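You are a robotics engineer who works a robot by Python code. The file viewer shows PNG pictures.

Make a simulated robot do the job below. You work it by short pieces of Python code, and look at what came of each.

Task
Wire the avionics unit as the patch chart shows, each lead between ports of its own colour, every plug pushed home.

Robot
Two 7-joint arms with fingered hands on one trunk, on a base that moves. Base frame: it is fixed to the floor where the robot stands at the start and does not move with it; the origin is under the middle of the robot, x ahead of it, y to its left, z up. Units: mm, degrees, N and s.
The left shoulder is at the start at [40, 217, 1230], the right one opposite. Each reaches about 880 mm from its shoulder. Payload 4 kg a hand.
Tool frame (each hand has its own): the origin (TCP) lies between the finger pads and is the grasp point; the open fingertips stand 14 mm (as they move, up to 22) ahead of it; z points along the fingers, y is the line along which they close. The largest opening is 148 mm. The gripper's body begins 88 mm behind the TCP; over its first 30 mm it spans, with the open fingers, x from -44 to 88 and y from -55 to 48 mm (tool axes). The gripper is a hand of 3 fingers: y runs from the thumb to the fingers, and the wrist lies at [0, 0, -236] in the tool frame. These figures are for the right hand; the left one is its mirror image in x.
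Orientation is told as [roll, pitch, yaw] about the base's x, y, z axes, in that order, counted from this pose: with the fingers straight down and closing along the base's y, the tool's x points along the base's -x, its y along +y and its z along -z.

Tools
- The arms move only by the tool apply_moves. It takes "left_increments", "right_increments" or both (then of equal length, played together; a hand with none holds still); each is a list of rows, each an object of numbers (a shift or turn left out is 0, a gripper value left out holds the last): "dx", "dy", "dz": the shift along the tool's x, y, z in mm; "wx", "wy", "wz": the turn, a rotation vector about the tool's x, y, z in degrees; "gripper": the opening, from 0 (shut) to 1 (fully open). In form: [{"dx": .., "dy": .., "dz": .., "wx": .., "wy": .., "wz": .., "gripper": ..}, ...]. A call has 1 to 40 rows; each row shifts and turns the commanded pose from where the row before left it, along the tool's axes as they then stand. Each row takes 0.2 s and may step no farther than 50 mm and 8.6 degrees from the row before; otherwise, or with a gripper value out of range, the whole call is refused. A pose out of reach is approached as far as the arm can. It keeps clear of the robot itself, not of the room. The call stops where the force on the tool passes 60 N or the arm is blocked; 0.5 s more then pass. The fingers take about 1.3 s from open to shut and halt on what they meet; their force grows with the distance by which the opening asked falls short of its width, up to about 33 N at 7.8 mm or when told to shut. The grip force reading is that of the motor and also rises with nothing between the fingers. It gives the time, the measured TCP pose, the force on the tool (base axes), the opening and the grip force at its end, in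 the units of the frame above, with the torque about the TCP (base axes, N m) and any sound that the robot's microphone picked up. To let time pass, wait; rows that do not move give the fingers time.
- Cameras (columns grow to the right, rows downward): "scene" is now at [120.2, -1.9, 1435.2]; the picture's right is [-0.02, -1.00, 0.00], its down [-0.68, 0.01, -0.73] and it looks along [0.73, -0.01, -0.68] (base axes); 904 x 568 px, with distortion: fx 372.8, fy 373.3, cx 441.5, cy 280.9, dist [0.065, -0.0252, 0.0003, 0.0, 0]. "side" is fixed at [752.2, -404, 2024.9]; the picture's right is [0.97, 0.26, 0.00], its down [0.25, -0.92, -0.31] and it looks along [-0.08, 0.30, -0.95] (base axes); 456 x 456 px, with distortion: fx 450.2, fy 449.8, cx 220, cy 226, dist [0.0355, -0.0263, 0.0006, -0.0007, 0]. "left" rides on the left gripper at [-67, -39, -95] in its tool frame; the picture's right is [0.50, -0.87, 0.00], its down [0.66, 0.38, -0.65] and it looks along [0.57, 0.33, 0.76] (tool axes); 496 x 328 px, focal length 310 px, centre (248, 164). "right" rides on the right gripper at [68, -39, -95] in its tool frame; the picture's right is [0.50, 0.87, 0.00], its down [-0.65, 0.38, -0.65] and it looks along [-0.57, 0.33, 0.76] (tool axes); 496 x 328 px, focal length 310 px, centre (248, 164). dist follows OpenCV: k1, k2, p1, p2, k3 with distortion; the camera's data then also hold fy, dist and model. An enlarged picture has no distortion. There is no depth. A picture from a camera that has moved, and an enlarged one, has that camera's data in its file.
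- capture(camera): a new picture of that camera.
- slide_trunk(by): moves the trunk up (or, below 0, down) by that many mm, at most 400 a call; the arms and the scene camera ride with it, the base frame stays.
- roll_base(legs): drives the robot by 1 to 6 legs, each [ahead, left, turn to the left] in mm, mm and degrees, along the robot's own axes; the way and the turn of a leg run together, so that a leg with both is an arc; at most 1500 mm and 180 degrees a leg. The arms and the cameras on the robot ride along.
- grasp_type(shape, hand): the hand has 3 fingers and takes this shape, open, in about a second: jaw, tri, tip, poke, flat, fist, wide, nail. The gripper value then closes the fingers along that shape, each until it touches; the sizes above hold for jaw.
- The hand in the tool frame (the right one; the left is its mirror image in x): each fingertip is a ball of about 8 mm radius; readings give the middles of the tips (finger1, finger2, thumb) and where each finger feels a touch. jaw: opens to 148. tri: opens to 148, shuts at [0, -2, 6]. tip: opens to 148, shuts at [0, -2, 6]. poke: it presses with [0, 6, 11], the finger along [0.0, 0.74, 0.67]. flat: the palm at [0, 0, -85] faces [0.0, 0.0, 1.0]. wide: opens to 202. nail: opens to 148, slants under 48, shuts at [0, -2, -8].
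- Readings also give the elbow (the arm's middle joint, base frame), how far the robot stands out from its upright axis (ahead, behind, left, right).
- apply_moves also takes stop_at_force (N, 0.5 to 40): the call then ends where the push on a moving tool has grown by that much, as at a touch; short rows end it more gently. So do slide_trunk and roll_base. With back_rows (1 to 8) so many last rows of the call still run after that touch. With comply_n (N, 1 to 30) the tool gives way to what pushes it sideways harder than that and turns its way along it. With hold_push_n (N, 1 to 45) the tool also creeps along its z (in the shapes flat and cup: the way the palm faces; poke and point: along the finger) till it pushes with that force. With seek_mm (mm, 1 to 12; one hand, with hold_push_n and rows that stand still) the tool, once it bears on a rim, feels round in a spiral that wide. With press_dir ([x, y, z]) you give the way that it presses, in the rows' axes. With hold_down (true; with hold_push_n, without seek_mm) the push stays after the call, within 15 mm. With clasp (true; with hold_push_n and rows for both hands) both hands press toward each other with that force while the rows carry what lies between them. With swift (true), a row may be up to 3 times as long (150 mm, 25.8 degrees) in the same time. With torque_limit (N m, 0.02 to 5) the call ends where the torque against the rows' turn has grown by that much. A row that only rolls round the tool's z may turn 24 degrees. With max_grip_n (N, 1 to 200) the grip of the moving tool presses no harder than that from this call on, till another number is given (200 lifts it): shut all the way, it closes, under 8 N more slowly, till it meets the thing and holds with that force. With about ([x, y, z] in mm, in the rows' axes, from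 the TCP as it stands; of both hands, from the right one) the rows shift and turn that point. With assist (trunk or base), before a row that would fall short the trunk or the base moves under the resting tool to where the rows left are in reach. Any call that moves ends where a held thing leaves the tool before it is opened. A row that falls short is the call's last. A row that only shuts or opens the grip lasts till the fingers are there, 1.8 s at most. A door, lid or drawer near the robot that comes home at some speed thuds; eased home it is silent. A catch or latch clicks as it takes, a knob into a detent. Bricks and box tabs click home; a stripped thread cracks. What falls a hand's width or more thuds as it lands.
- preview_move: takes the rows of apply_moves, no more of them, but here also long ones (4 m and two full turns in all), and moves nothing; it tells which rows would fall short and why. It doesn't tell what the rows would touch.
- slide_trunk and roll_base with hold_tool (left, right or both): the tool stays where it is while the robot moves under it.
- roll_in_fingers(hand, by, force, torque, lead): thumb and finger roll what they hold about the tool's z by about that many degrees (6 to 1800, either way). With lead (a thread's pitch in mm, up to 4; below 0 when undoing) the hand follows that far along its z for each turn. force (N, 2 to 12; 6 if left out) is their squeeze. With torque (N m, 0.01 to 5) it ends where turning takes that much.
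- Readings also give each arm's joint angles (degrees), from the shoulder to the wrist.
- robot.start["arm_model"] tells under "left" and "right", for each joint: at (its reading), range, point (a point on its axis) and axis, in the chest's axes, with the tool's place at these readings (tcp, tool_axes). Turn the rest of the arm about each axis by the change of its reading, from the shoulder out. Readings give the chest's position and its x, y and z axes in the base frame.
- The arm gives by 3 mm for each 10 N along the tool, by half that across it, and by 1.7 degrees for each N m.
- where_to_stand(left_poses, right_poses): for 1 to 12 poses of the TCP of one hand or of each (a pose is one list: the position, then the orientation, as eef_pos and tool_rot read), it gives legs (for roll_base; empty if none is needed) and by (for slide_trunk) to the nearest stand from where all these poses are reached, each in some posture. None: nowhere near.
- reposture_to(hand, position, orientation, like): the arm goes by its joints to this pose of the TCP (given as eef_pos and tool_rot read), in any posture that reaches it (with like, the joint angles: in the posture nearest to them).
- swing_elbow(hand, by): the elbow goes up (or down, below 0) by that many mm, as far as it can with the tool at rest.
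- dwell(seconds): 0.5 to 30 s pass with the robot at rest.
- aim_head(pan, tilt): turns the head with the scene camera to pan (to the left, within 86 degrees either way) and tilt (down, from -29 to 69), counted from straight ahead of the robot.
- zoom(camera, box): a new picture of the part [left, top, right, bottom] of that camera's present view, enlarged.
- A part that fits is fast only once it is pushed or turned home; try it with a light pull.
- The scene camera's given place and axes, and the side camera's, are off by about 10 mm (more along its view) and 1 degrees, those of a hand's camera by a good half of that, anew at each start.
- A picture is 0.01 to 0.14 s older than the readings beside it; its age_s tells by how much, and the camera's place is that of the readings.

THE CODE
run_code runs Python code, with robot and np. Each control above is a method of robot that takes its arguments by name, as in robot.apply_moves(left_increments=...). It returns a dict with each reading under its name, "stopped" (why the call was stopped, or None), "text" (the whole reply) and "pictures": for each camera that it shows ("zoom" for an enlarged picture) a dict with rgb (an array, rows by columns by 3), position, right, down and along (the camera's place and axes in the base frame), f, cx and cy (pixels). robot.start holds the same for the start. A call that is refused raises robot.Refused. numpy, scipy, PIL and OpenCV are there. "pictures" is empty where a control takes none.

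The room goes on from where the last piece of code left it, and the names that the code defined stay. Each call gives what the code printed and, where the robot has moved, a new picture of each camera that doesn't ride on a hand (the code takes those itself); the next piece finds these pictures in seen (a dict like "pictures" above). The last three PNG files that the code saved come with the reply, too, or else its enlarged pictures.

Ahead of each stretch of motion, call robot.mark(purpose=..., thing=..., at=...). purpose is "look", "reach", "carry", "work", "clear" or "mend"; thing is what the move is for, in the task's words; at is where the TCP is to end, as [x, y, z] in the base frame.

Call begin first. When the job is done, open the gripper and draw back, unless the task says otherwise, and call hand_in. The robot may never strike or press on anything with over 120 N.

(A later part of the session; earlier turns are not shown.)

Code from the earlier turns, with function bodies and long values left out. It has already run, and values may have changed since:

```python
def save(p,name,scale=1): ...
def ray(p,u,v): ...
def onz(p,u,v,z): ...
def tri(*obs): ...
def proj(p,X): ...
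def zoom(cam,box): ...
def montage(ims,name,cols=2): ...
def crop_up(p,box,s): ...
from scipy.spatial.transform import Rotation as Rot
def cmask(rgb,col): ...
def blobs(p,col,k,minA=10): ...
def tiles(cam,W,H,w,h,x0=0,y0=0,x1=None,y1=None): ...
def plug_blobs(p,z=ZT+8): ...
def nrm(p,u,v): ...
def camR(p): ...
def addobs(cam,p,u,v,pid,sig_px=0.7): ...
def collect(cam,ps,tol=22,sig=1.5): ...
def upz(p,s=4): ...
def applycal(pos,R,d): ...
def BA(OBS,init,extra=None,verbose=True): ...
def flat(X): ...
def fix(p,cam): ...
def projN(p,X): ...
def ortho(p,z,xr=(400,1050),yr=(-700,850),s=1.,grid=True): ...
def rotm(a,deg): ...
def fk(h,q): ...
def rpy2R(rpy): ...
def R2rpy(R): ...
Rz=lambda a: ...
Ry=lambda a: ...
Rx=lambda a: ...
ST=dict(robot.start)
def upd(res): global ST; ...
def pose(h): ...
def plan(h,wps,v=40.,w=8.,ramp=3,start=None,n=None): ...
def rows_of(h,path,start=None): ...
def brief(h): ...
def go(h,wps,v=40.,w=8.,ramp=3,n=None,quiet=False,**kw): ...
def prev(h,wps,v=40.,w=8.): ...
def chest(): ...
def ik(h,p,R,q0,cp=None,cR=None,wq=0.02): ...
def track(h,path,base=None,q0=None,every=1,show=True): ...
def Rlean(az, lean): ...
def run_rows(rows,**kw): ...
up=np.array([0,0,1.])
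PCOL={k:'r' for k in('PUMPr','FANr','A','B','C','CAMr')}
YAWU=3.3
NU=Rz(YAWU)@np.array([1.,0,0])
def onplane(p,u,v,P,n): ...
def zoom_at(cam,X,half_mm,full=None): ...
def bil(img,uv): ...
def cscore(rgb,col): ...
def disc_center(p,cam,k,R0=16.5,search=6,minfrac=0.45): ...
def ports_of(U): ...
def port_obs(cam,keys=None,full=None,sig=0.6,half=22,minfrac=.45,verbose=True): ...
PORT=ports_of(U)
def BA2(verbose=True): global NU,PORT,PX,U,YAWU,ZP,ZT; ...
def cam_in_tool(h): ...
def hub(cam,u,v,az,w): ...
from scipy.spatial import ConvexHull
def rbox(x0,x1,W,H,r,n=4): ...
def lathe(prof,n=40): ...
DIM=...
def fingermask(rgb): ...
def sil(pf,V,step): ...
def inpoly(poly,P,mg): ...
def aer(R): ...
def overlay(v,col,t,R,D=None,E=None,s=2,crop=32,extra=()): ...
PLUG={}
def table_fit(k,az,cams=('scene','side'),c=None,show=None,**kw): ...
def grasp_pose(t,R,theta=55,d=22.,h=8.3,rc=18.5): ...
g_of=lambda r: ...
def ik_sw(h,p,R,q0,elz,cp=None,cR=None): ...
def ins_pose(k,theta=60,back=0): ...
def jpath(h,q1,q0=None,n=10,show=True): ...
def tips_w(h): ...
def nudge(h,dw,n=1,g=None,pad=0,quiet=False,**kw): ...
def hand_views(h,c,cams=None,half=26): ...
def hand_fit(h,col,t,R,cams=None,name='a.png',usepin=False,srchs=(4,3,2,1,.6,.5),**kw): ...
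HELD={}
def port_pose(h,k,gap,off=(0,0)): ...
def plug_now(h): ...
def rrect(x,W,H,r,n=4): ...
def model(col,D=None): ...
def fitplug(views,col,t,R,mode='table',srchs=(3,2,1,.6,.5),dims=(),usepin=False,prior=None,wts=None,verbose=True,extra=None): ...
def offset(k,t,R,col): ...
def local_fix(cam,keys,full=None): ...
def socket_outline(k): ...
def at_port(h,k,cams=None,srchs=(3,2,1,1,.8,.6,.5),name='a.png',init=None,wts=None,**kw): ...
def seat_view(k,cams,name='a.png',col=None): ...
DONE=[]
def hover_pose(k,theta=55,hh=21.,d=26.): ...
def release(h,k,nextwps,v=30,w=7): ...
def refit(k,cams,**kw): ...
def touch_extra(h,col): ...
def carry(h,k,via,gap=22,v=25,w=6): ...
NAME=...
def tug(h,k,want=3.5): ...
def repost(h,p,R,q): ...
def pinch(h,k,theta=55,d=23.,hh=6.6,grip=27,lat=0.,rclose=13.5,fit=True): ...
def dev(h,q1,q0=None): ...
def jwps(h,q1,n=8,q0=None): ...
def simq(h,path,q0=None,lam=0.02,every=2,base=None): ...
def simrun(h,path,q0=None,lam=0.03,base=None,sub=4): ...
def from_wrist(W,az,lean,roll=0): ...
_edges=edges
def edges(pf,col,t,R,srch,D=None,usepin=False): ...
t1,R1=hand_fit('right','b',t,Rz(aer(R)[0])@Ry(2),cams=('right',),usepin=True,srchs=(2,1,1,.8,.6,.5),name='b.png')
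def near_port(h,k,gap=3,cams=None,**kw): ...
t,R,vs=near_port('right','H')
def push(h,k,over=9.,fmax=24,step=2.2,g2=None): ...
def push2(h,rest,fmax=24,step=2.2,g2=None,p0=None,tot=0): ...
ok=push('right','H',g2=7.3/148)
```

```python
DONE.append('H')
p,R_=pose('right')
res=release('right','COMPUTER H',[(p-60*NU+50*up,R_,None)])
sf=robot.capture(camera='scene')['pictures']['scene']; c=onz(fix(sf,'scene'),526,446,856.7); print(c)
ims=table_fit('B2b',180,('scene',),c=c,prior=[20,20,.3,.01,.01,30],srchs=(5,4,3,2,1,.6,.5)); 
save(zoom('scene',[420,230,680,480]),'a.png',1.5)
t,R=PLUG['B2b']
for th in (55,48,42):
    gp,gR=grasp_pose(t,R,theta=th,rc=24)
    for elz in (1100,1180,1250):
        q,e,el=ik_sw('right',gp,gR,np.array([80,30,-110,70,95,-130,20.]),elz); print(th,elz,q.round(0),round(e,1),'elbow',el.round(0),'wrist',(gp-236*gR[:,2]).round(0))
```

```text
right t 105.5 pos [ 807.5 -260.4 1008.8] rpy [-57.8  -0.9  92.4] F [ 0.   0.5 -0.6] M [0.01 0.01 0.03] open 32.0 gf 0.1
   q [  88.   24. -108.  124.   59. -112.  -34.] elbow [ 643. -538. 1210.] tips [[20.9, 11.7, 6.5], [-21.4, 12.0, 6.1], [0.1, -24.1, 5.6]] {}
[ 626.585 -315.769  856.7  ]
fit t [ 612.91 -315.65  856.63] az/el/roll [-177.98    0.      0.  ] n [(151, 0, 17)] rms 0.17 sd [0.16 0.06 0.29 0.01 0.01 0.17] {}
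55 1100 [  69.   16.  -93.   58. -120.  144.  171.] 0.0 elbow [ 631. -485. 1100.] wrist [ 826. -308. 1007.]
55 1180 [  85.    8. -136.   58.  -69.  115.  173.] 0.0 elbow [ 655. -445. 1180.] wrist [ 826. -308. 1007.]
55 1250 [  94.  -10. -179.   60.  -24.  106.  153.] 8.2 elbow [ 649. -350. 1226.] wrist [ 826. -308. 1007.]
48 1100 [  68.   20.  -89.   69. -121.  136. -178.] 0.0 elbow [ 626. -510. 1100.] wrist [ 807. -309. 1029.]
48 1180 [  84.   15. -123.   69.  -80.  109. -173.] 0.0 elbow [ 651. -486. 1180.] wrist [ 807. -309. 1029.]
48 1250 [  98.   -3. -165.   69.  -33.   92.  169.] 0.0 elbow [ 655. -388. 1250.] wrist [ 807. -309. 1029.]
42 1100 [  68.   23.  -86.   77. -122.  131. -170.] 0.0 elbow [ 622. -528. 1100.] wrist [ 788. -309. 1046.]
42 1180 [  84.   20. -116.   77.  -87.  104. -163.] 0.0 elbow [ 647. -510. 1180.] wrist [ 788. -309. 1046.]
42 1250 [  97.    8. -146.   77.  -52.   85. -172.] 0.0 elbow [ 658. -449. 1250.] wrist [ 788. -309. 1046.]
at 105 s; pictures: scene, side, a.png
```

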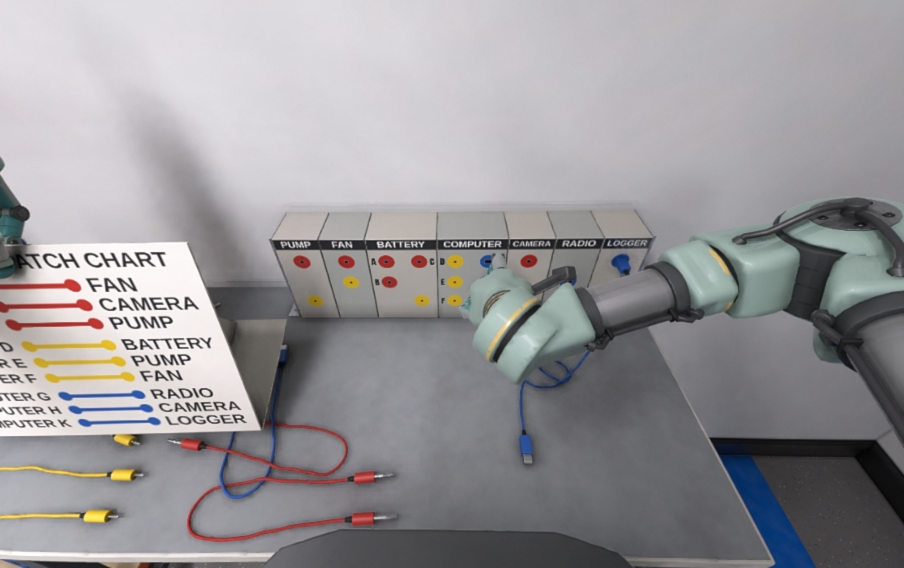

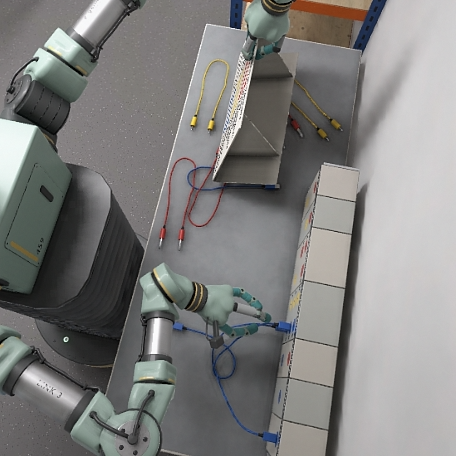

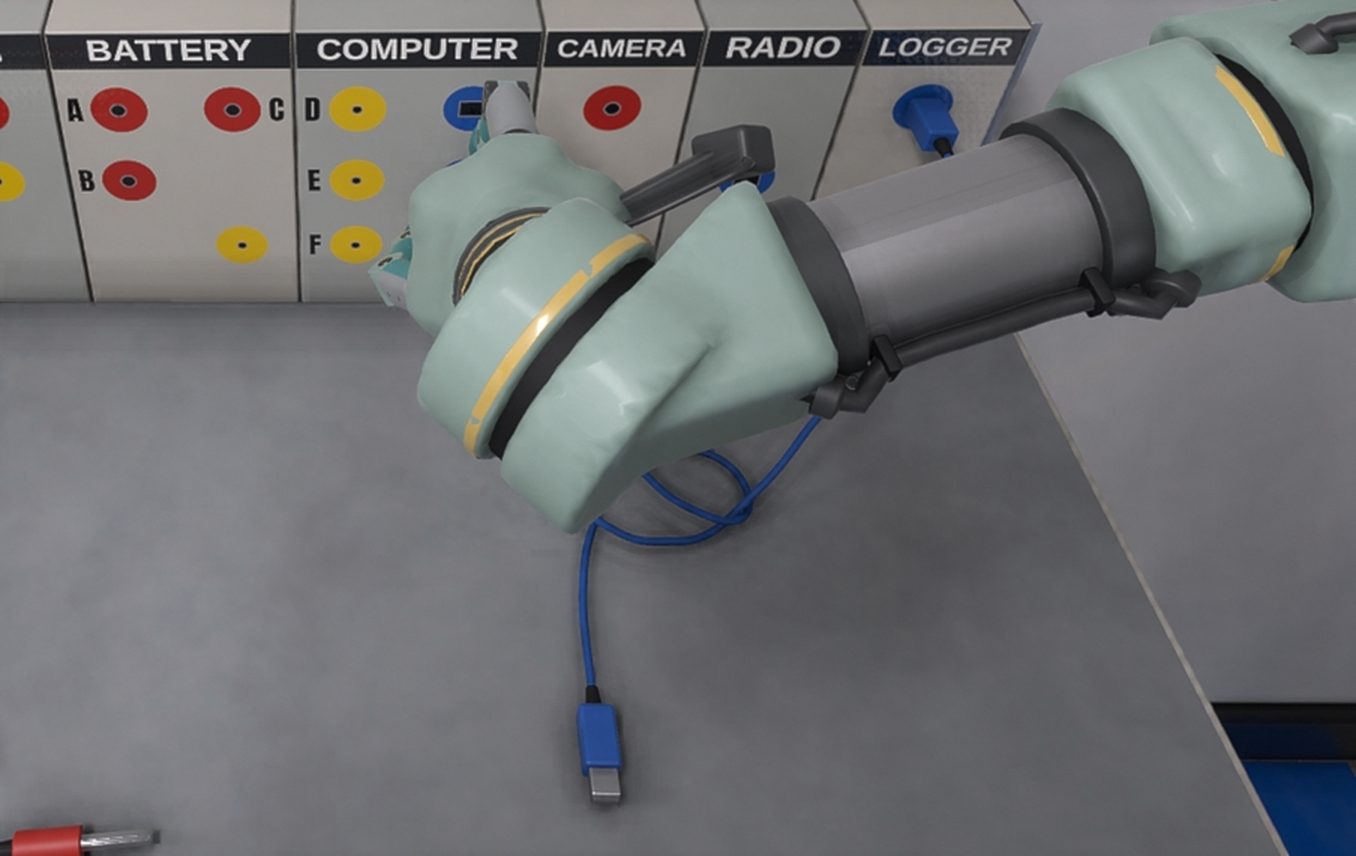

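```python
TH=43; t,R=PLUG['B2b']; azg=176.
PLUG['B2b_skew']=(t-22*R[:,0]+22*Rz(azg)[:,0],Rz(azg))
hp,hR=grasp_pose(*PLUG['B2b_skew'],theta=TH,d=28,h=36,rc=24)
q1,e,el=ik_sw('right',hp,hR,np.array([84,20,-116,77,-87,104,-163.]),1200); print(q1.round(0),e,el)
_=jpath('right',q1)
pk,Rk=PORT['CAMb']-NU*50+[0,0,8],Rlean(YAWU,45)
st=(hp,hR)
w_=[from_wrist([740,-400,1090],140,40),from_wrist([640,-470,1085],100,48),from_wrist([600,-470,1075],62,52),from_wrist([630,-400,1085],30,48),(pk,Rk,None)]
pa=plan('right',w_,v=30,w=7,start=st); Q,Er,El=simrun('right',pa,q1)
for i in range(0,len(pa),2): print(i,pa[i][0].round(0),Q[i].round(0),Er[i].round(0),El[i].round(0))
```

```text
[  87.   22. -117.   78.  -81.  103. -160.] 5.503969389759115e-10 [ 646.393 -523.249 1200.   ]
0.0 tcp [ 803. -260. 1014.] z [ 0.85  0.05 -0.53] thumb [0.53 0.01 0.85] wrist [ 603. -271. 1138.] elbow [ 644. -537. 1213.]
0.1 tcp [ 816. -209. 1007.] z [ 0.82  0.25 -0.52] thumb [0.53 0.05 0.85] wrist [ 624. -269. 1129.] elbow [ 644. -536. 1212.]
0.2 tcp [ 820. -157. 1011.] z [ 0.74  0.48 -0.46] thumb [0.46 0.14 0.88] wrist [ 644. -269. 1121.] elbow [ 644. -534. 1210.]
0.3 tcp [ 809. -110. 1019.] z [ 0.61  0.68 -0.4 ] thumb [0.3  0.26 0.92] wrist [ 664. -271. 1113.] elbow [ 645. -533. 1209.]
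0.4 tcp [ 783.  -78. 1020.] z [ 0.42  0.84 -0.36] thumb [0.08 0.36 0.93] wrist [ 685. -275. 1105.] elbow [ 645. -531. 1208.]
0.5 tcp [ 746.  -65. 1009.] z [ 0.18  0.91 -0.37] thumb [-0.18  0.4   0.9 ] wrist [ 705. -280. 1097.] elbow [ 645. -530. 1206.]
0.6 tcp [707. -77. 984.] z [-0.07  0.89 -0.45] thumb [-0.44  0.38  0.82] wrist [ 724. -286. 1090.] elbow [ 645. -529. 1205.]
0.7 tcp [ 674. -114.  950.] z [-0.29  0.77 -0.57] thumb [-0.63  0.29  0.72] wrist [ 743. -294. 1084.] elbow [ 646. -527. 1204.]
0.8 tcp [ 651. -172.  918.] z [-0.47  0.56 -0.68] thumb [-0.74  0.18  0.65] wrist [ 762. -304. 1079.] elbow [ 646. -526. 1203.]
0.9 tcp [ 640. -243.  898.] z [-0.59  0.3  -0.75] thumb [-0.76  0.08  0.64] wrist [ 779. -314. 1074.] elbow [ 646. -525. 1201.]
1.0 tcp [ 636. -315.  898.] z [-0.68  0.05 -0.73] thumb [-0.73  0.05  0.68] wrist [ 797. -326. 1071.] elbow [ 646. -523. 1200.]
0 [ 636. -314.  899.] [  87.   22. -116.   79.  -81.  102. -158.] 0.0 [ 645. -528. 1200.]
2 [ 632. -310.  901.] [  86.   27. -113.   84.  -79.   95. -145.] 0.0 [ 636. -556. 1198.]
4 [ 628. -305.  905.] [  85.   34. -110.   92.  -78.   85. -127.] 0.0 [ 620. -594. 1194.]
6 [ 623. -302.  910.] [  83.   40. -107.  100.  -77.   75. -110.] 0.0 [ 599. -630. 1188.]
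8 [ 617. -299.  917.] [  81.   47. -104.  107.  -76.   64.  -95.] 0.0 [ 574. -664. 1181.]
10 [ 611. -298.  924.] [  78.   53. -103.  115.  -76.   51.  -80.] 0.0 [ 546. -693. 1175.]
12 [ 611. -297.  927.] [  77.   57. -104.  122.  -84.   38.  -58.] 0.0 [ 524. -713. 1175.]
14 [ 632. -300.  929.] [  76.   60. -105.  126. -102.   28.  -29.] 0.0 [ 512. -723. 1175.]
16 [ 667. -304.  930.] [  68.   60.  -96.  127. -130.   30.    2.] 0.0 [ 501. -725. 1152.]
18 [ 704. -307.  930.] [  59.   58.  -85.  128. -151.   41.   22.] 0.0 [ 499. -717. 1122.]
20 [ 745. -309.  929.] [  57.   52.  -80.  126. -164.   57.   32.] 4.0 [ 518. -693. 1102.]
22 [ 785. -313.  927.] [  60.   46.  -80.  123. -164.   72.   39.] 62.0 [ 545. -663. 1096.]
24 [ 819. -320.  919.] [  73.   40.  -96.  117. -164.   80.   58.] 95.0 [ 586. -632. 1136.]
26 [ 841. -328.  910.] [  87.   33. -116.  111. -164.   78.   79.] 74.0 [ 622. -591. 1196.]
at 105 s; pictures: none, as the robot has not moved
```

```python
hp,hR=grasp_pose(*PLUG['B2b'],theta=TH,d=28,h=30,rc=24)
w_=[(np.array([735,-300,1005.]),Rlean(-30,42),None),(np.array([675,-330,965.]),Rlean(-90,30),None),(np.array([645,-325,925.]),Rlean(-145,36),None),(hp,hR,None)]
pa=plan('right',w_,v=35,w=8); Q,Er,El=simrun('right',pa)
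for i in range(0,len(pa),2): print(i,pa[i][0].round(0),Q[i].round(0),Er[i].round(0),El[i].round(0),(pa[i][0]-236*pa[i][1][:,2]).round(0))
print(Q[-1].round(0),El[-1].round(0)); print(robot.preview_move(right_increments=rows_of('right',pa))['text'])
w2=[(np.array([650,-325,925.]),Rlean(-145,38),None),(np.array([700,-340,940.]),Rlean(-85,36),None),(np.array([775,-335,930.]),Rlean(-25,42),None),(pk,Rk,None)]
pb=plan('right',w2,v=30,w=7,start=(hp,hR)); Q2,Er,El=simrun('right',pb,Q[-1])
for i in range(0,len(pb),3): print(i,pb[i][0].round(0),Q2[i].round(0),Er[i].round(0),El[i].round(0))
```

```text
0 [ 803. -263. 1009.] [  88.   24. -107.  123.   61. -113.  -33.] 0.0 [ 644. -534. 1212.] [ 606. -268. 1138.]
2 [ 778. -277. 1008.] [  91.   20. -107.  124.   80. -125.  -17.] 0.0 [ 650. -514. 1228.] [ 596. -249. 1157.]
4 [ 746. -294. 1006.] [  97.   16. -110.  122.  101. -129.    1.] 0.0 [ 653. -486. 1265.] [ 595. -228. 1175.]
6 [ 722. -307. 1002.] [ 101.   13. -112.  119.  114. -126.   13.] 0.0 [ 652. -468. 1290.] [ 606. -213. 1185.]
8 [ 704. -318.  992.] [ 103.   12. -114.  115.  121. -122.   21.] 0.0 [ 651. -462. 1299.] [ 624. -208. 1185.]
10 [ 690. -326.  981.] [ 103.   12. -116.  110.  127. -117.   29.] 0.0 [ 651. -462. 1299.] [ 645. -209. 1181.]
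12 [ 678. -330.  968.] [ 103.   12. -118.  106.  132. -113.   36.] 0.0 [ 652. -461. 1297.] [ 669. -212. 1172.]
14 [ 667. -330.  957.] [ 102.   11. -121.  100.  139. -110.   43.] 0.0 [ 653. -455. 1293.] [ 693. -213. 1160.]
16 [ 658. -328.  946.] [ 102.   10. -124.   95.  146. -108.   50.] 0.0 [ 654. -450. 1288.] [ 718. -218. 1146.]
18 [ 650. -327.  935.] [ 100.   10. -127.   89.  152. -105.   57.] 0.0 [ 655. -450. 1279.] [ 742. -230. 1130.]
20 [ 643. -324.  921.] [  99.   11. -129.   84.  158. -102.   62.] 0.0 [ 656. -458. 1266.] [ 765. -252. 1110.]
22 [ 639. -320.  906.] [  96.   13. -130.   80.  164. -100.   68.] 4.0 [ 656. -471. 1247.] [ 785. -281. 1087.]
24 [ 636. -316.  894.] [  91.   16. -125.   77.  164. -102.   76.] 15.0 [ 654. -493. 1219.] [ 796. -305. 1068.]
[  89.   18. -123.   76.  164. -103.   78.] [ 652. -499. 1211.]
every row is in reach
right fingertips at the last pose, as now bent (base frame): [[640.0, -294.0, 879.0], [642.0, -336.0, 879.0], [615.0, -317.0, 904.0]]
0 [ 637. -315.  894.] [  89.   17. -122.   76.  164. -104.   78.] 6.0 [ 652. -499. 1209.]
3 [ 643. -321.  914.] [  92.   14. -121.   79.  161. -110.   74.] 0.0 [ 656. -478. 1228.]
6 [ 654. -327.  928.] [  94.   11. -120.   83.  156. -117.   66.] 0.0 [ 658. -458. 1242.]
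9 [ 669. -334.  935.] [  94.   10. -117.   88.  149. -122.   58.] 0.0 [ 658. -449. 1245.]
12 [ 687. -339.  939.] [  94.   11. -114.   94.  140. -128.   49.] 0.0 [ 658. -453. 1242.]
15 [ 709. -340.  940.] [  91.   13. -111.  101.  129. -133.   39.] 0.0 [ 657. -465. 1228.]
18 [ 731. -338.  937.] [  87.   16. -107.  109.  117. -139.   26.] 0.0 [ 654. -487. 1202.]
21 [ 758. -336.  933.] [  78.   22.  -98.  114.   99. -142.    5.] 0.0 [ 639. -524. 1154.]
24 [ 796. -333.  924.] [  69.   29.  -90.  116.   70. -123.  -36.] 0.0 [ 612. -569. 1112.]
27 [ 840. -330.  910.] [ 69.  35. -91. 110.  52. -92. -67.] 0.0 [ 598. -602. 1117.]
at 105 s; pictures: scene, side
```

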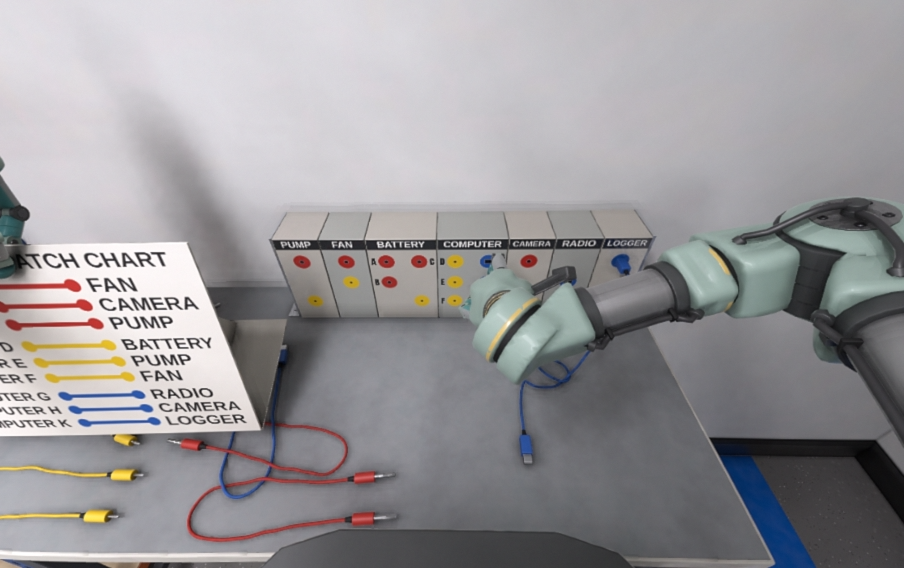

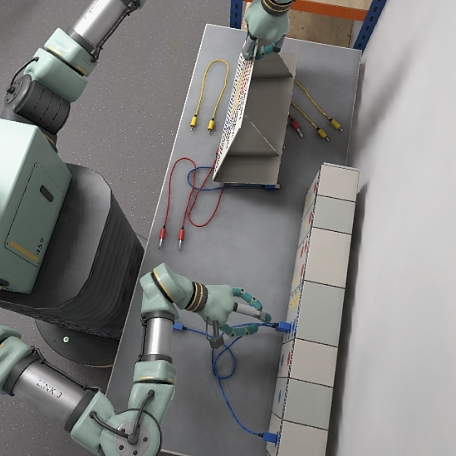

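```python
robot.mark(purpose='reach',thing='blue lead (COMPUTER H - CAMERA), second plug',at=grasp_pose(*PLUG['B2b'],theta=TH)[0].round().tolist())
go('right',w_,v=35,w=8)
ims=refit('B2b',('right','scene')); montage(ims,'a.png',3)
t,R=PLUG['B2b']; print('tips in plug frame',((tips_w('right')-t)@R).round(1))
```

```text
right t 111.6 pos [ 637.1 -315.7  891.5] rpy [-43.    0.  -87.5] F [ 0.  -0.1 -0.1] M [ 0.04 -0.02 -0.04] open 32.0 gf 0.0
   q [  85.   20. -114.   78.  161. -109.   85.] elbow [ 647. -519. 1190.] tips [[20.9, 11.7, 6.5], [-21.4, 12.0, 6.1], [0.1, -24.1, 5.6]] {}
fit t [ 612.8  -315.77  856.03] az/el/roll [-178.12    0.      0.  ] n [(129, 0, 22), (102, 0, 7)] rms 0.36 sd [0.04 0.04 0.09 0.01 0.01 0.14] {}
tips in plug frame [[-28.2 -20.2  22.7]
 [-29.1  22.1  22.8]
 [ -2.8   0.9  47.8]]
at 112 s; pictures: scene, side, a.png
```

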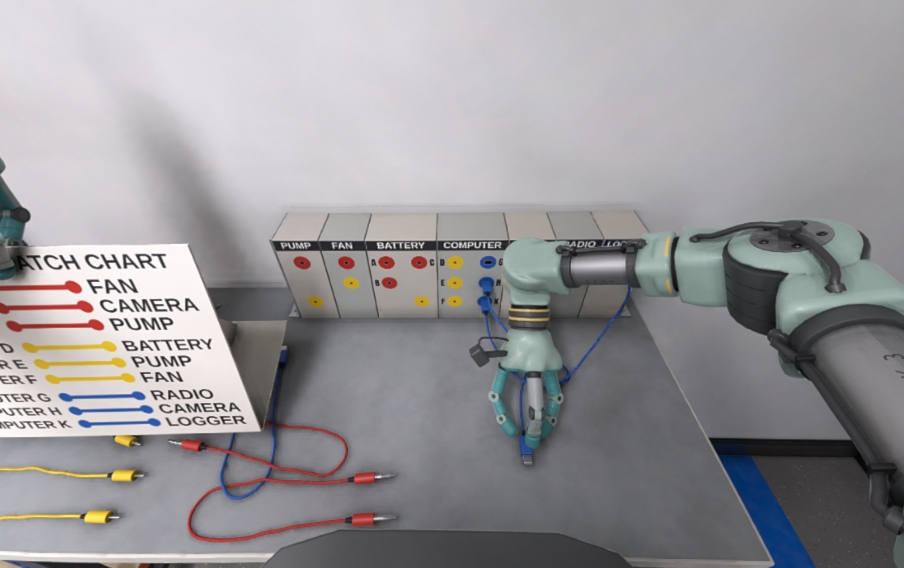

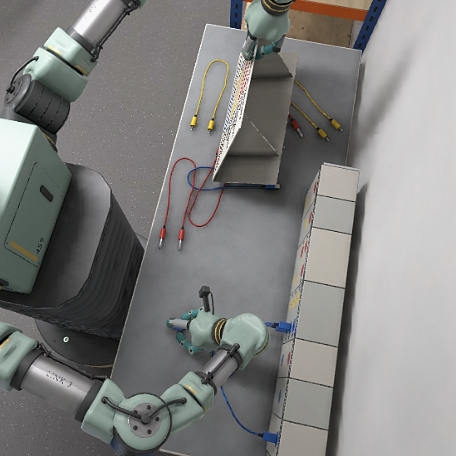

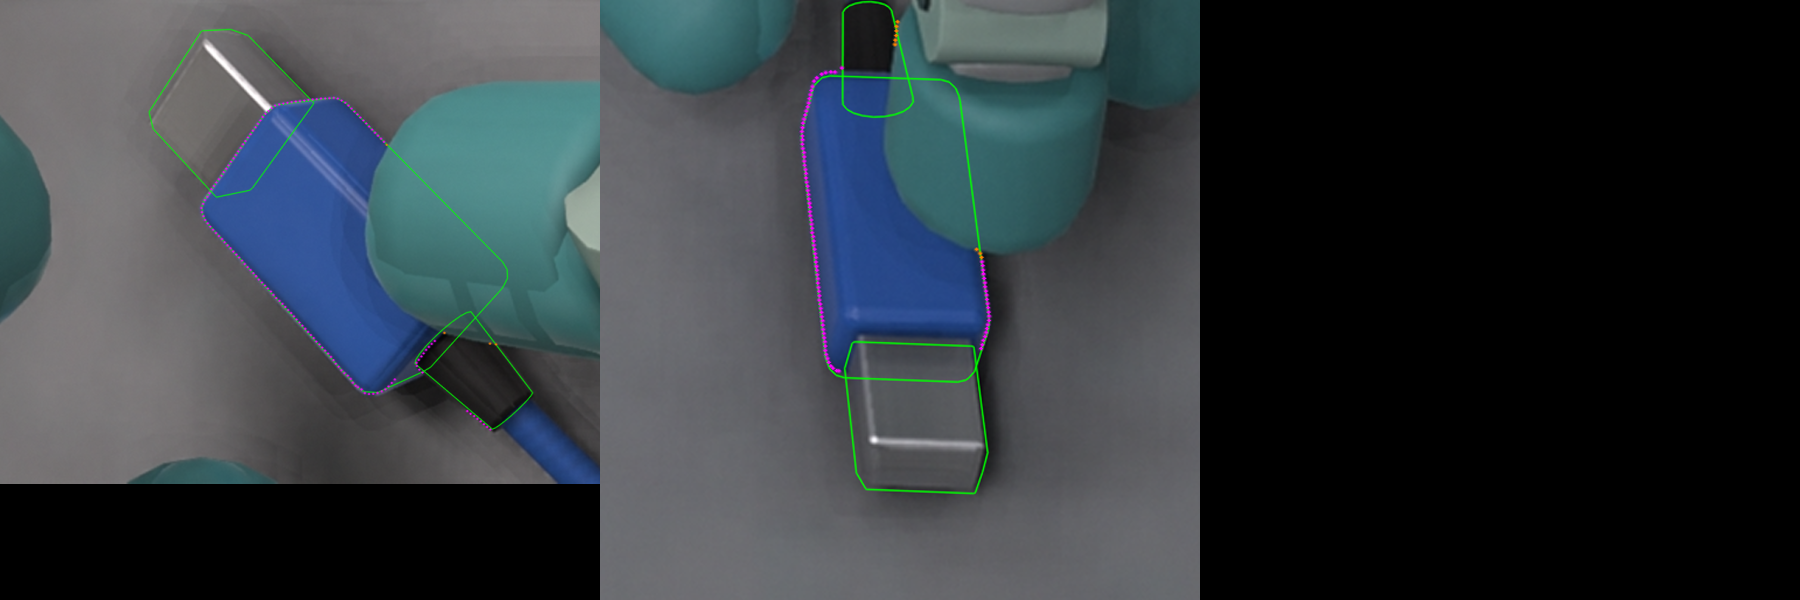

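```python
def hand_fit(h,col,t,R,cams=None,name='a.png',usepin=True,srchs=(3,2,1,1,.8,.6,.5),multi=True,vs=None,**kw):
    vs=vs or hand_views(h,t-6*R[:,0],cams or (h,))
    t,R,D,Es=best_fit(vs,col,t,R,srchs,multi,**kw)
    if Es and name: montage([overlay(v,col,t,R,D,E[0],s=2) for v,E in zip(vs,Es)],name,max(2,len(vs)))
    p,Rt=pose(h); HELD[h]=(col,Rt.T@(t-p),Rt.T@R)
    print('tips in plug frame',((tips_w(h)-t)@R).round(1).tolist(),'theta',round(90-np.degrees(np.arccos(HELD[h][2][2,0])),1))
    return t,R
def score(vs,col,t,R,Es):
    M=model(col); off=[0,len(M[0]),len(M[0])+len(M[1])]; V=t+np.vstack(M[:3])@R.T; sc=0
    for v,(E,pm) in zip(vs,Es):
        uv=projN(v,V)
        for e in E:
            o=off[e[0]]; r=((uv[e[1]+o]*(1-e[3])+uv[e[2]+o]*e[3]-e[5])@e[4])/max(.6,.1*pm); sc+=np.exp(-.5*r*r)
    return sc
def best_fit(vs,col,t,R,srchs,multi=True,**kw):
    starts=[(np.zeros(3),np.zeros(3))]
    if multi: starts+=[([0,0,-2.5],[0,0,0]),([0,0,1],[0,4,0]),([2,0,-1],[0,-4,0]),([-2,0,-1],[0,0,0])]
    best=None; scs=[]
    for dt,dr in starts:
        out=fitplug(vs,col,t+R@np.array(dt,float),R@Rot.from_rotvec(np.radians(dr)).as_matrix(),mode='free',usepin=True,srchs=srchs,verbose=False,**kw)
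        if out[3] is None: continue
        s=score(vs,col,out[0],out[1],out[3]); scs.append(round(s))
        if best is None or s>best[0]: best=(s,out)
    if best is None: print('no fit'); return t,R,DIM[col],None
    t,R,D,Es=best[1]; print('fit t',t.round(2),'az/el/roll',aer(R).round(1),'n',[tuple(sum(1 for e in E if e[0]==j) for j in range(3)) for E,_ in Es],'scores',scs)
    return best[1]
def at_port(h,k,cams=None,srchs=(3,2,1,1,.8,.6,.5),name='a.png',init=None,wts=None,multi=True,**kw):
    col=HELD[h][0]; t,R=init or plug_now(h); near=[j for j in sorted(PORT,key=lambda j:np.linalg.norm(PORT[j]-PORT[k])) if j not in DONE][:6]; vs=[]
    for cam in cams or (h,'side'):
        mk,full,ob,d=local_fix(cam,near); print(cam,ob,d.round(2))
        vs.append(mk(zoom_at(cam,t+(DIM[col]['PL']/2-10)*R[:,0],28+DIM[col]['PL']/6,full)))
    t,R,D,Es=best_fit(vs,col,t,R,srchs,multi,wts=wts,**kw)
    if Es and name: montage([overlay(v,col,t,R,D,E[0],s=2,extra=socket_outline(k),crop=30+DIM[col]['PL']/2) for v,E in zip(vs,Es)],name,max(2,len(vs)))
    p,Rt=pose(h); HELD[h]=(col,Rt.T@(t-p),Rt.T@R)
    print('tips in plug frame',((tips_w(h)-t)@R).round(1).tolist(),'theta',round(90-np.degrees(np.arccos(HELD[h][2][2,0])),1))
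    offset(k,t,R,col); return t,R,vs
gp,gR=grasp_pose(t,R,theta=50,d=23.5,h=6.6,rc=24); prev('right',[(gp,gR,None)],v=8,w=3)
pinch('right','B2b',theta=50,d=24,fit=False)
t,R=hand_fit('right','b',*plug_now('right'),cams=('right','scene'),srchs=(4,3,2,1,1,.8,.6,.5))
```

```text
6 rows: every row is in reach
right fingertips at the last pose, as now bent (base frame): [[635.0, -294.0, 857.0], [636.0, -336.0, 857.0], [612.0, -316.0, 884.0]]
before closing: tips [[-24.6, -20.3, 2.9], [-22.9, 21.9, 1.5], [-0.9, 0.7, 28.9]] F [0.6, -0.1, 2.5] [[22.6, 17.7, 11.4], [-24.2, 18.6, 10.6], None]
err [-0.1  0.9 -1.1]
right t 115.2 pos [ 632.2 -314.9  868.7] rpy [-49.5   0.  -88.6] F [-0.2 -0.9 -0.7] M [-0.01  0.01  0.  ] open 15.6 gf 21.8
   q [  70.   19.  -93.   68.  163. -133.  102.] elbow [ 633. -512. 1110.] tips [[13.2, 3.8, 4.4], [-13.4, 3.9, 4.3], [0.7, -6.3, 1.4]] {'right_touch': [[7.7, 4.6, 3.4], [-8.0, 4.2, 4.8], [0.3, -1.8, 4.4]]}
fit t [ 613.56 -315.62  857.08] az/el/roll [-178.9   -5.1   -0.6] n [(74, 55, 10), (62, 63, 7)] scores [158, 158, 158, 149, 159]
tips in plug frame [[-18.2, -13.6, 4.2], [-18.4, 13.0, 4.4], [-14.8, -1.2, 14.2]] theta 54.6
at 115 s; pictures: scene, side, a.png
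```

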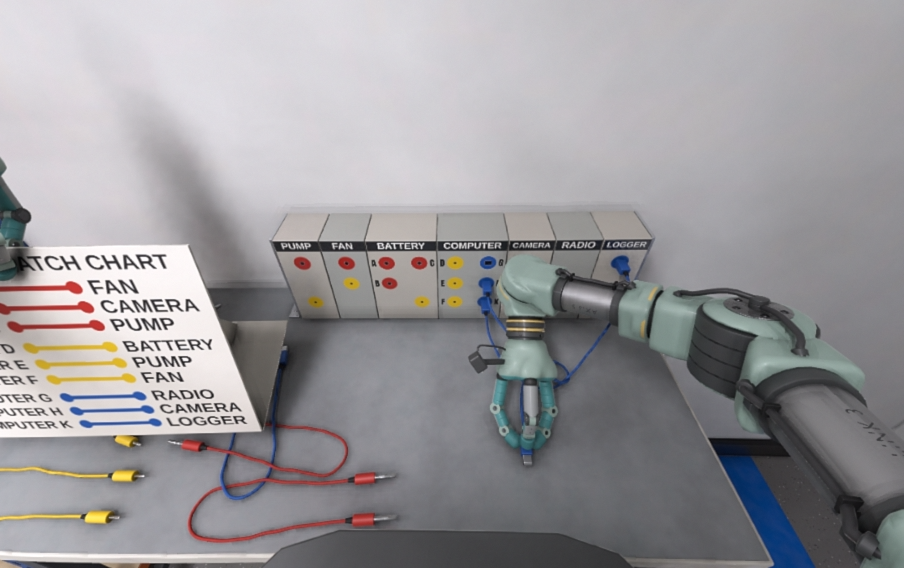

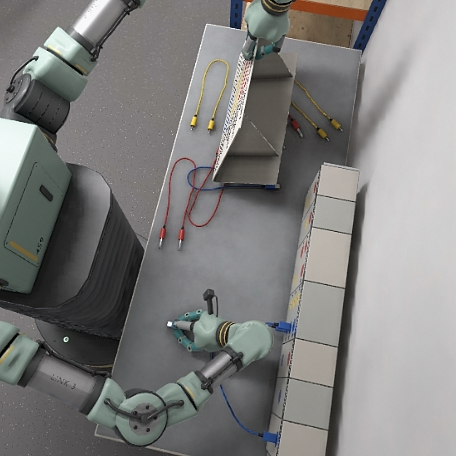

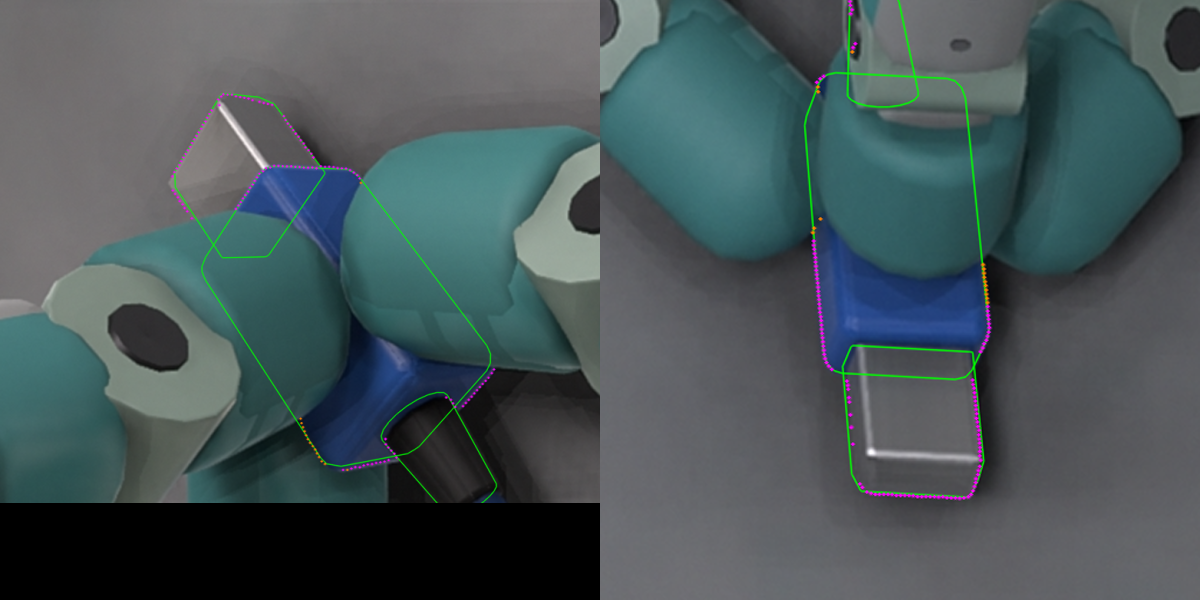

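```python
def via_cam(pk,Rk): return [(p+[4,-3,28],Rlean(-172,45),None),(np.array([655,-325,935.]),Rlean(-140,36),None),(np.array([705,-340,950.]),Rlean(-85,33),None),(np.array([775,-338,938.]),Rlean(-28,42),None),(pk-20*NU+3*up,Rz(-3)@Rk,None)]
p,R_=pose('right'); pk,Rk=port_pose('right','CAMb',15)
Q,Er,El=simrun('right',plan('right',via_cam(pk,Rk)+[(pk,Rk,None)],v=30,w=7)); print(Q.min(0).round(0),Q.max(0).round(0),Er.max().round(0),El[:,2].min())
carry('right','CAMb',via_cam,gap=15,v=30,w=7)
t,R,vs=at_port('right','CAMb')
```

```text
[  51.   15.  -95.   68.   34. -164.  -71.] [ 81.  36. -66. 119. 163. -90. 102.] 3.0 1027.6170083859045
right t 122.0 pos [ 845.9 -329.9  912.1] rpy [-54.6  -0.4  93.9] F [-1.3  0.2  0. ] M [-0.01  0.04  0.01] open 11.8 gf 7.6
   q [ 70.  36. -99. 113.  36. -89. -59.] elbow [ 595. -610. 1123.] tips [[13.3, 4.1, 4.7], [-12.7, 3.9, 4.7], [-0.7, -6.2, 1.5]] {'right_touch': [[7.7, 3.7, 4.8], [-7.8, 3.4, 4.6], [-0.5, -0.6, 5.5]]}
right [('CAMb', 0.97), ('F', 0.38)] [-0.92 -0.44  0.    0.04 -0.03  0.  ]
side [('RAD', 0.83), ('CAMr', 0.94), ('G', 0.5), ('F', 0.57), ('E', 0.74)] [-0.02  0.01  0.02  0.01 -0.    0.01]
fit t [ 867.83 -327.07  901.09] az/el/roll [ 3.8 -4.3  0.6] n [(69, 61, 57), (52, 39, 0)] scores [205, 205, 205, 206, 205]
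tips in plug frame [[-20.9, -14.6, 3.5], [-20.8, 11.4, 3.5], [-18.4, -0.5, 13.9]] theta 58.9
CAMb tip (gap,left,up) [13.53  1.26 -0.3 ] yaw/pitch/roll [ 0.2 -4.3  0.6]
at 122 s; pictures: scene, side, a.png
```

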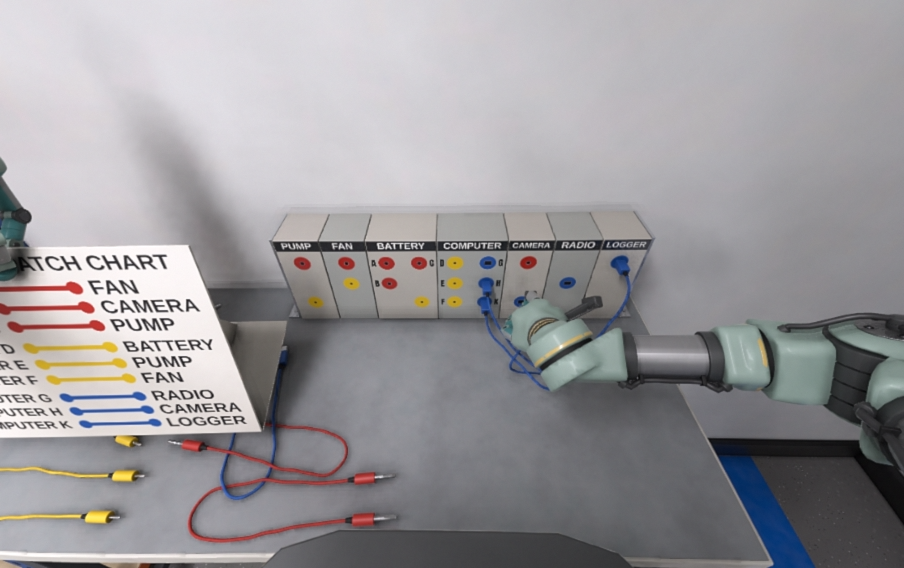

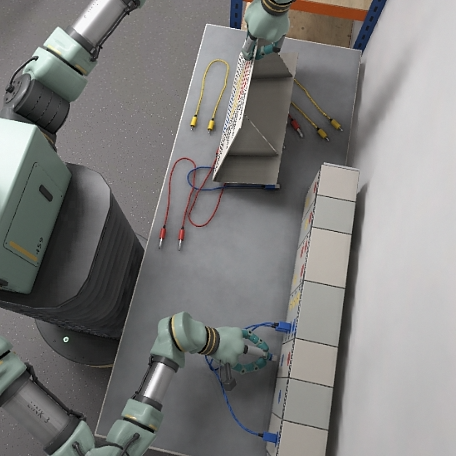

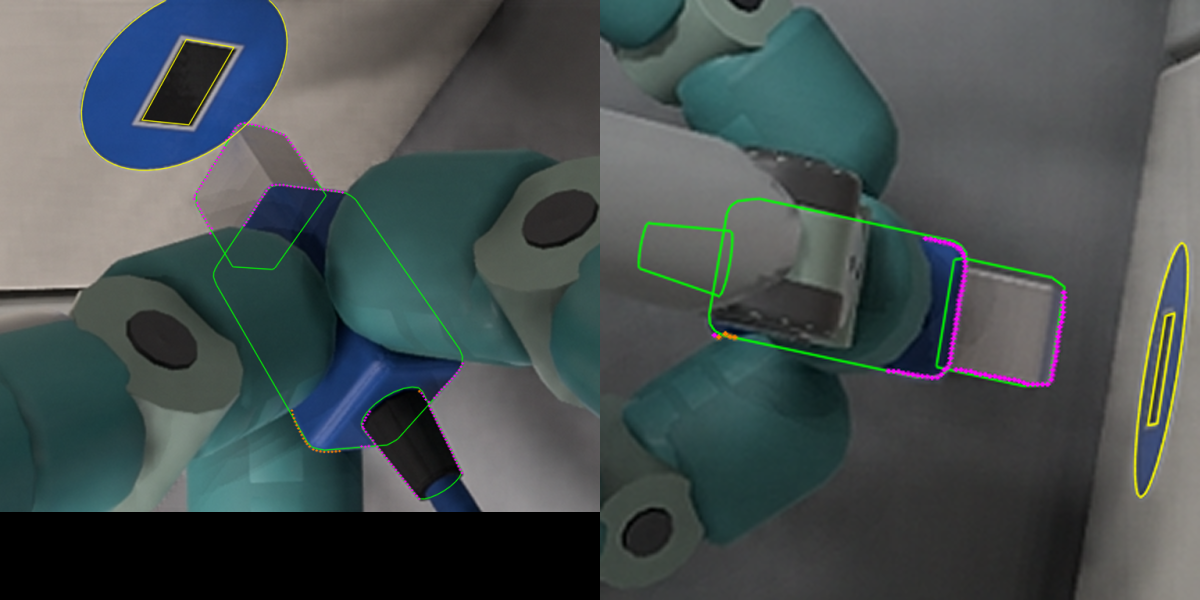

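```python
pk,Rk=port_pose('right','CAMb',5)
rows=rows_of('right',plan('right',[(pk,Rk,None)],v=6,w=2.5,ramp=2))
for r_ in rows: r_['gripper']=7.3/148
run_rows({'right':rows+[dict(dx=0.)]},max_grip_n=27); brief('right')
t,R,vs=at_port('right','CAMb')
```

```text
right t 123.6 pos [ 854.5 -330.3  909.3] rpy [-59.2  -0.1  93.9] F [-0.4 -0.4  0.3] M [ 0.01  0.01 -0.03] open 9.8 gf 12.1
   q [  68.   36. -100.  111.   29.  -88.  -57.] elbow [ 590. -610. 1110.] tips [[13.3, 4.1, 4.7], [-12.7, 3.9, 4.7], [-1.2, -3.7, 2.6]] {'right_touch': [[8.2, 4.0, 4.6], [-8.4, 4.1, 5.3], [0.7, 0.6, 5.3]]}
right [('CAMb', 0.79), ('F', 0.6)] [-1.07 -0.75 -0.11  0.04 -0.06  0.02]
side [('RAD', 0.81), ('CAMr', 0.88), ('G', 0.51), ('F', 0.53), ('E', 0.74)] [-0.01  0.    0.03  0.01 -0.    0.01]
fit t [ 875.89 -328.6   898.67] az/el/roll [ 3.4 -0.7  0.8] n [(72, 60, 58), (55, 42, 0)] scores [188, 188, 188, 188, 188]
tips in plug frame [[-19.5, -13.6, 4.6], [-19.6, 12.4, 4.5], [-17.5, 1.0, 12.2]] theta 59.9
CAMb tip (gap,left,up) [ 5.55 -0.88 -1.93] yaw/pitch/roll [-0.3 -0.7  0.8]
at 124 s; pictures: scene, side, a.png
```

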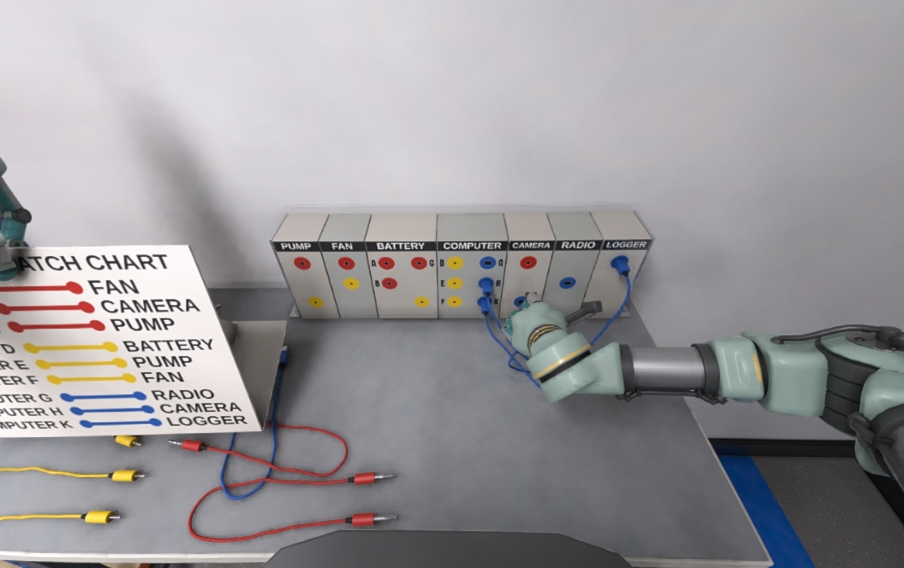

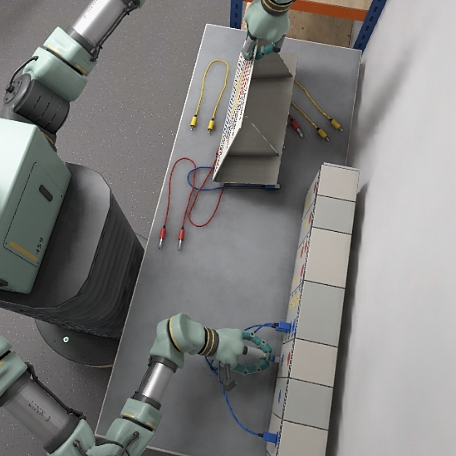

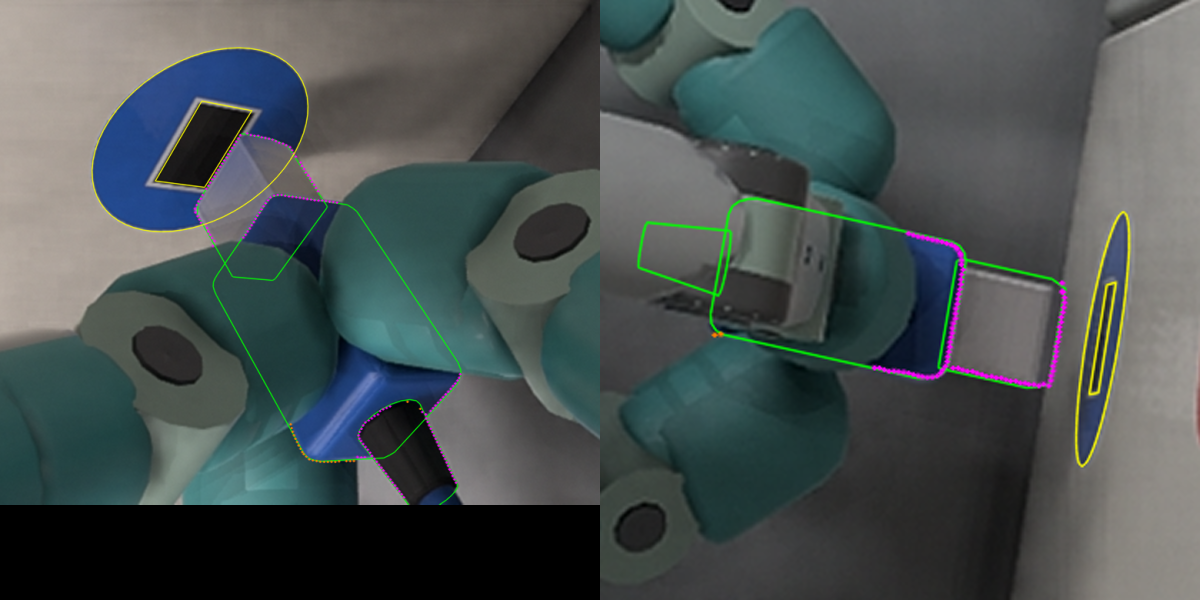

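```python
t,R,vs=near_port('right','CAMb',gap=2.5,multi=False)
o,a=offset('CAMb',t,R,'b')
if np.hypot(o[1],o[2])<1.2:
    ok=push('right','CAMb',g2=0.); print(ok)
    if ok: tug('right','CAMb')
    _=seat_view('CAMb',('right','side'),name='b.png')
```

```text
right [('CAMb', 0.68), ('F', 0.65)] [ 0.02 -0.28  0.    0.02 -0.    0.01]
side [('RAD', 0.81), ('CAMr', 0.92), ('G', 0.53), ('F', 0.53), ('E', 0.71)] [-0.02  0.01  0.02  0.01 -0.    0.01]
fit t [ 880.74 -327.4   900.1 ] az/el/roll [ 3.8 -3.5  1.3] n [(44, 56, 52), (60, 37, 0)] scores [183]
tips in plug frame [[-20.2, -14.5, 3.7], [-19.9, 13.1, 1.9], [-18.6, -0.6, 12.9]] theta 63.2
CAMb tip (gap,left,up) [ 0.65  0.1  -1.11] yaw/pitch/roll [ 0.2 -3.5  1.3]
CAMb tip (gap,left,up) [ 0.65  0.1  -1.11] yaw/pitch/roll [ 0.2 -3.5  1.3]
CAMb tip (gap,left,up) [ 0.65  0.1  -1.11] yaw/pitch/roll [ 0.2 -3.5  1.3]
STOP: stopped in row 1 (right hand): the held thing left the tool; the commanded pose is now the measured one ['stopped in row 1 (right hand): the held thing left the tool; the commanded pose is now the measured one']
entered: adv [0.1 0.1 0.2] of 7.6 F [ 0.2 -0.   0.2]
False
at 126 s; pictures: scene, side, a.png, b.png
```

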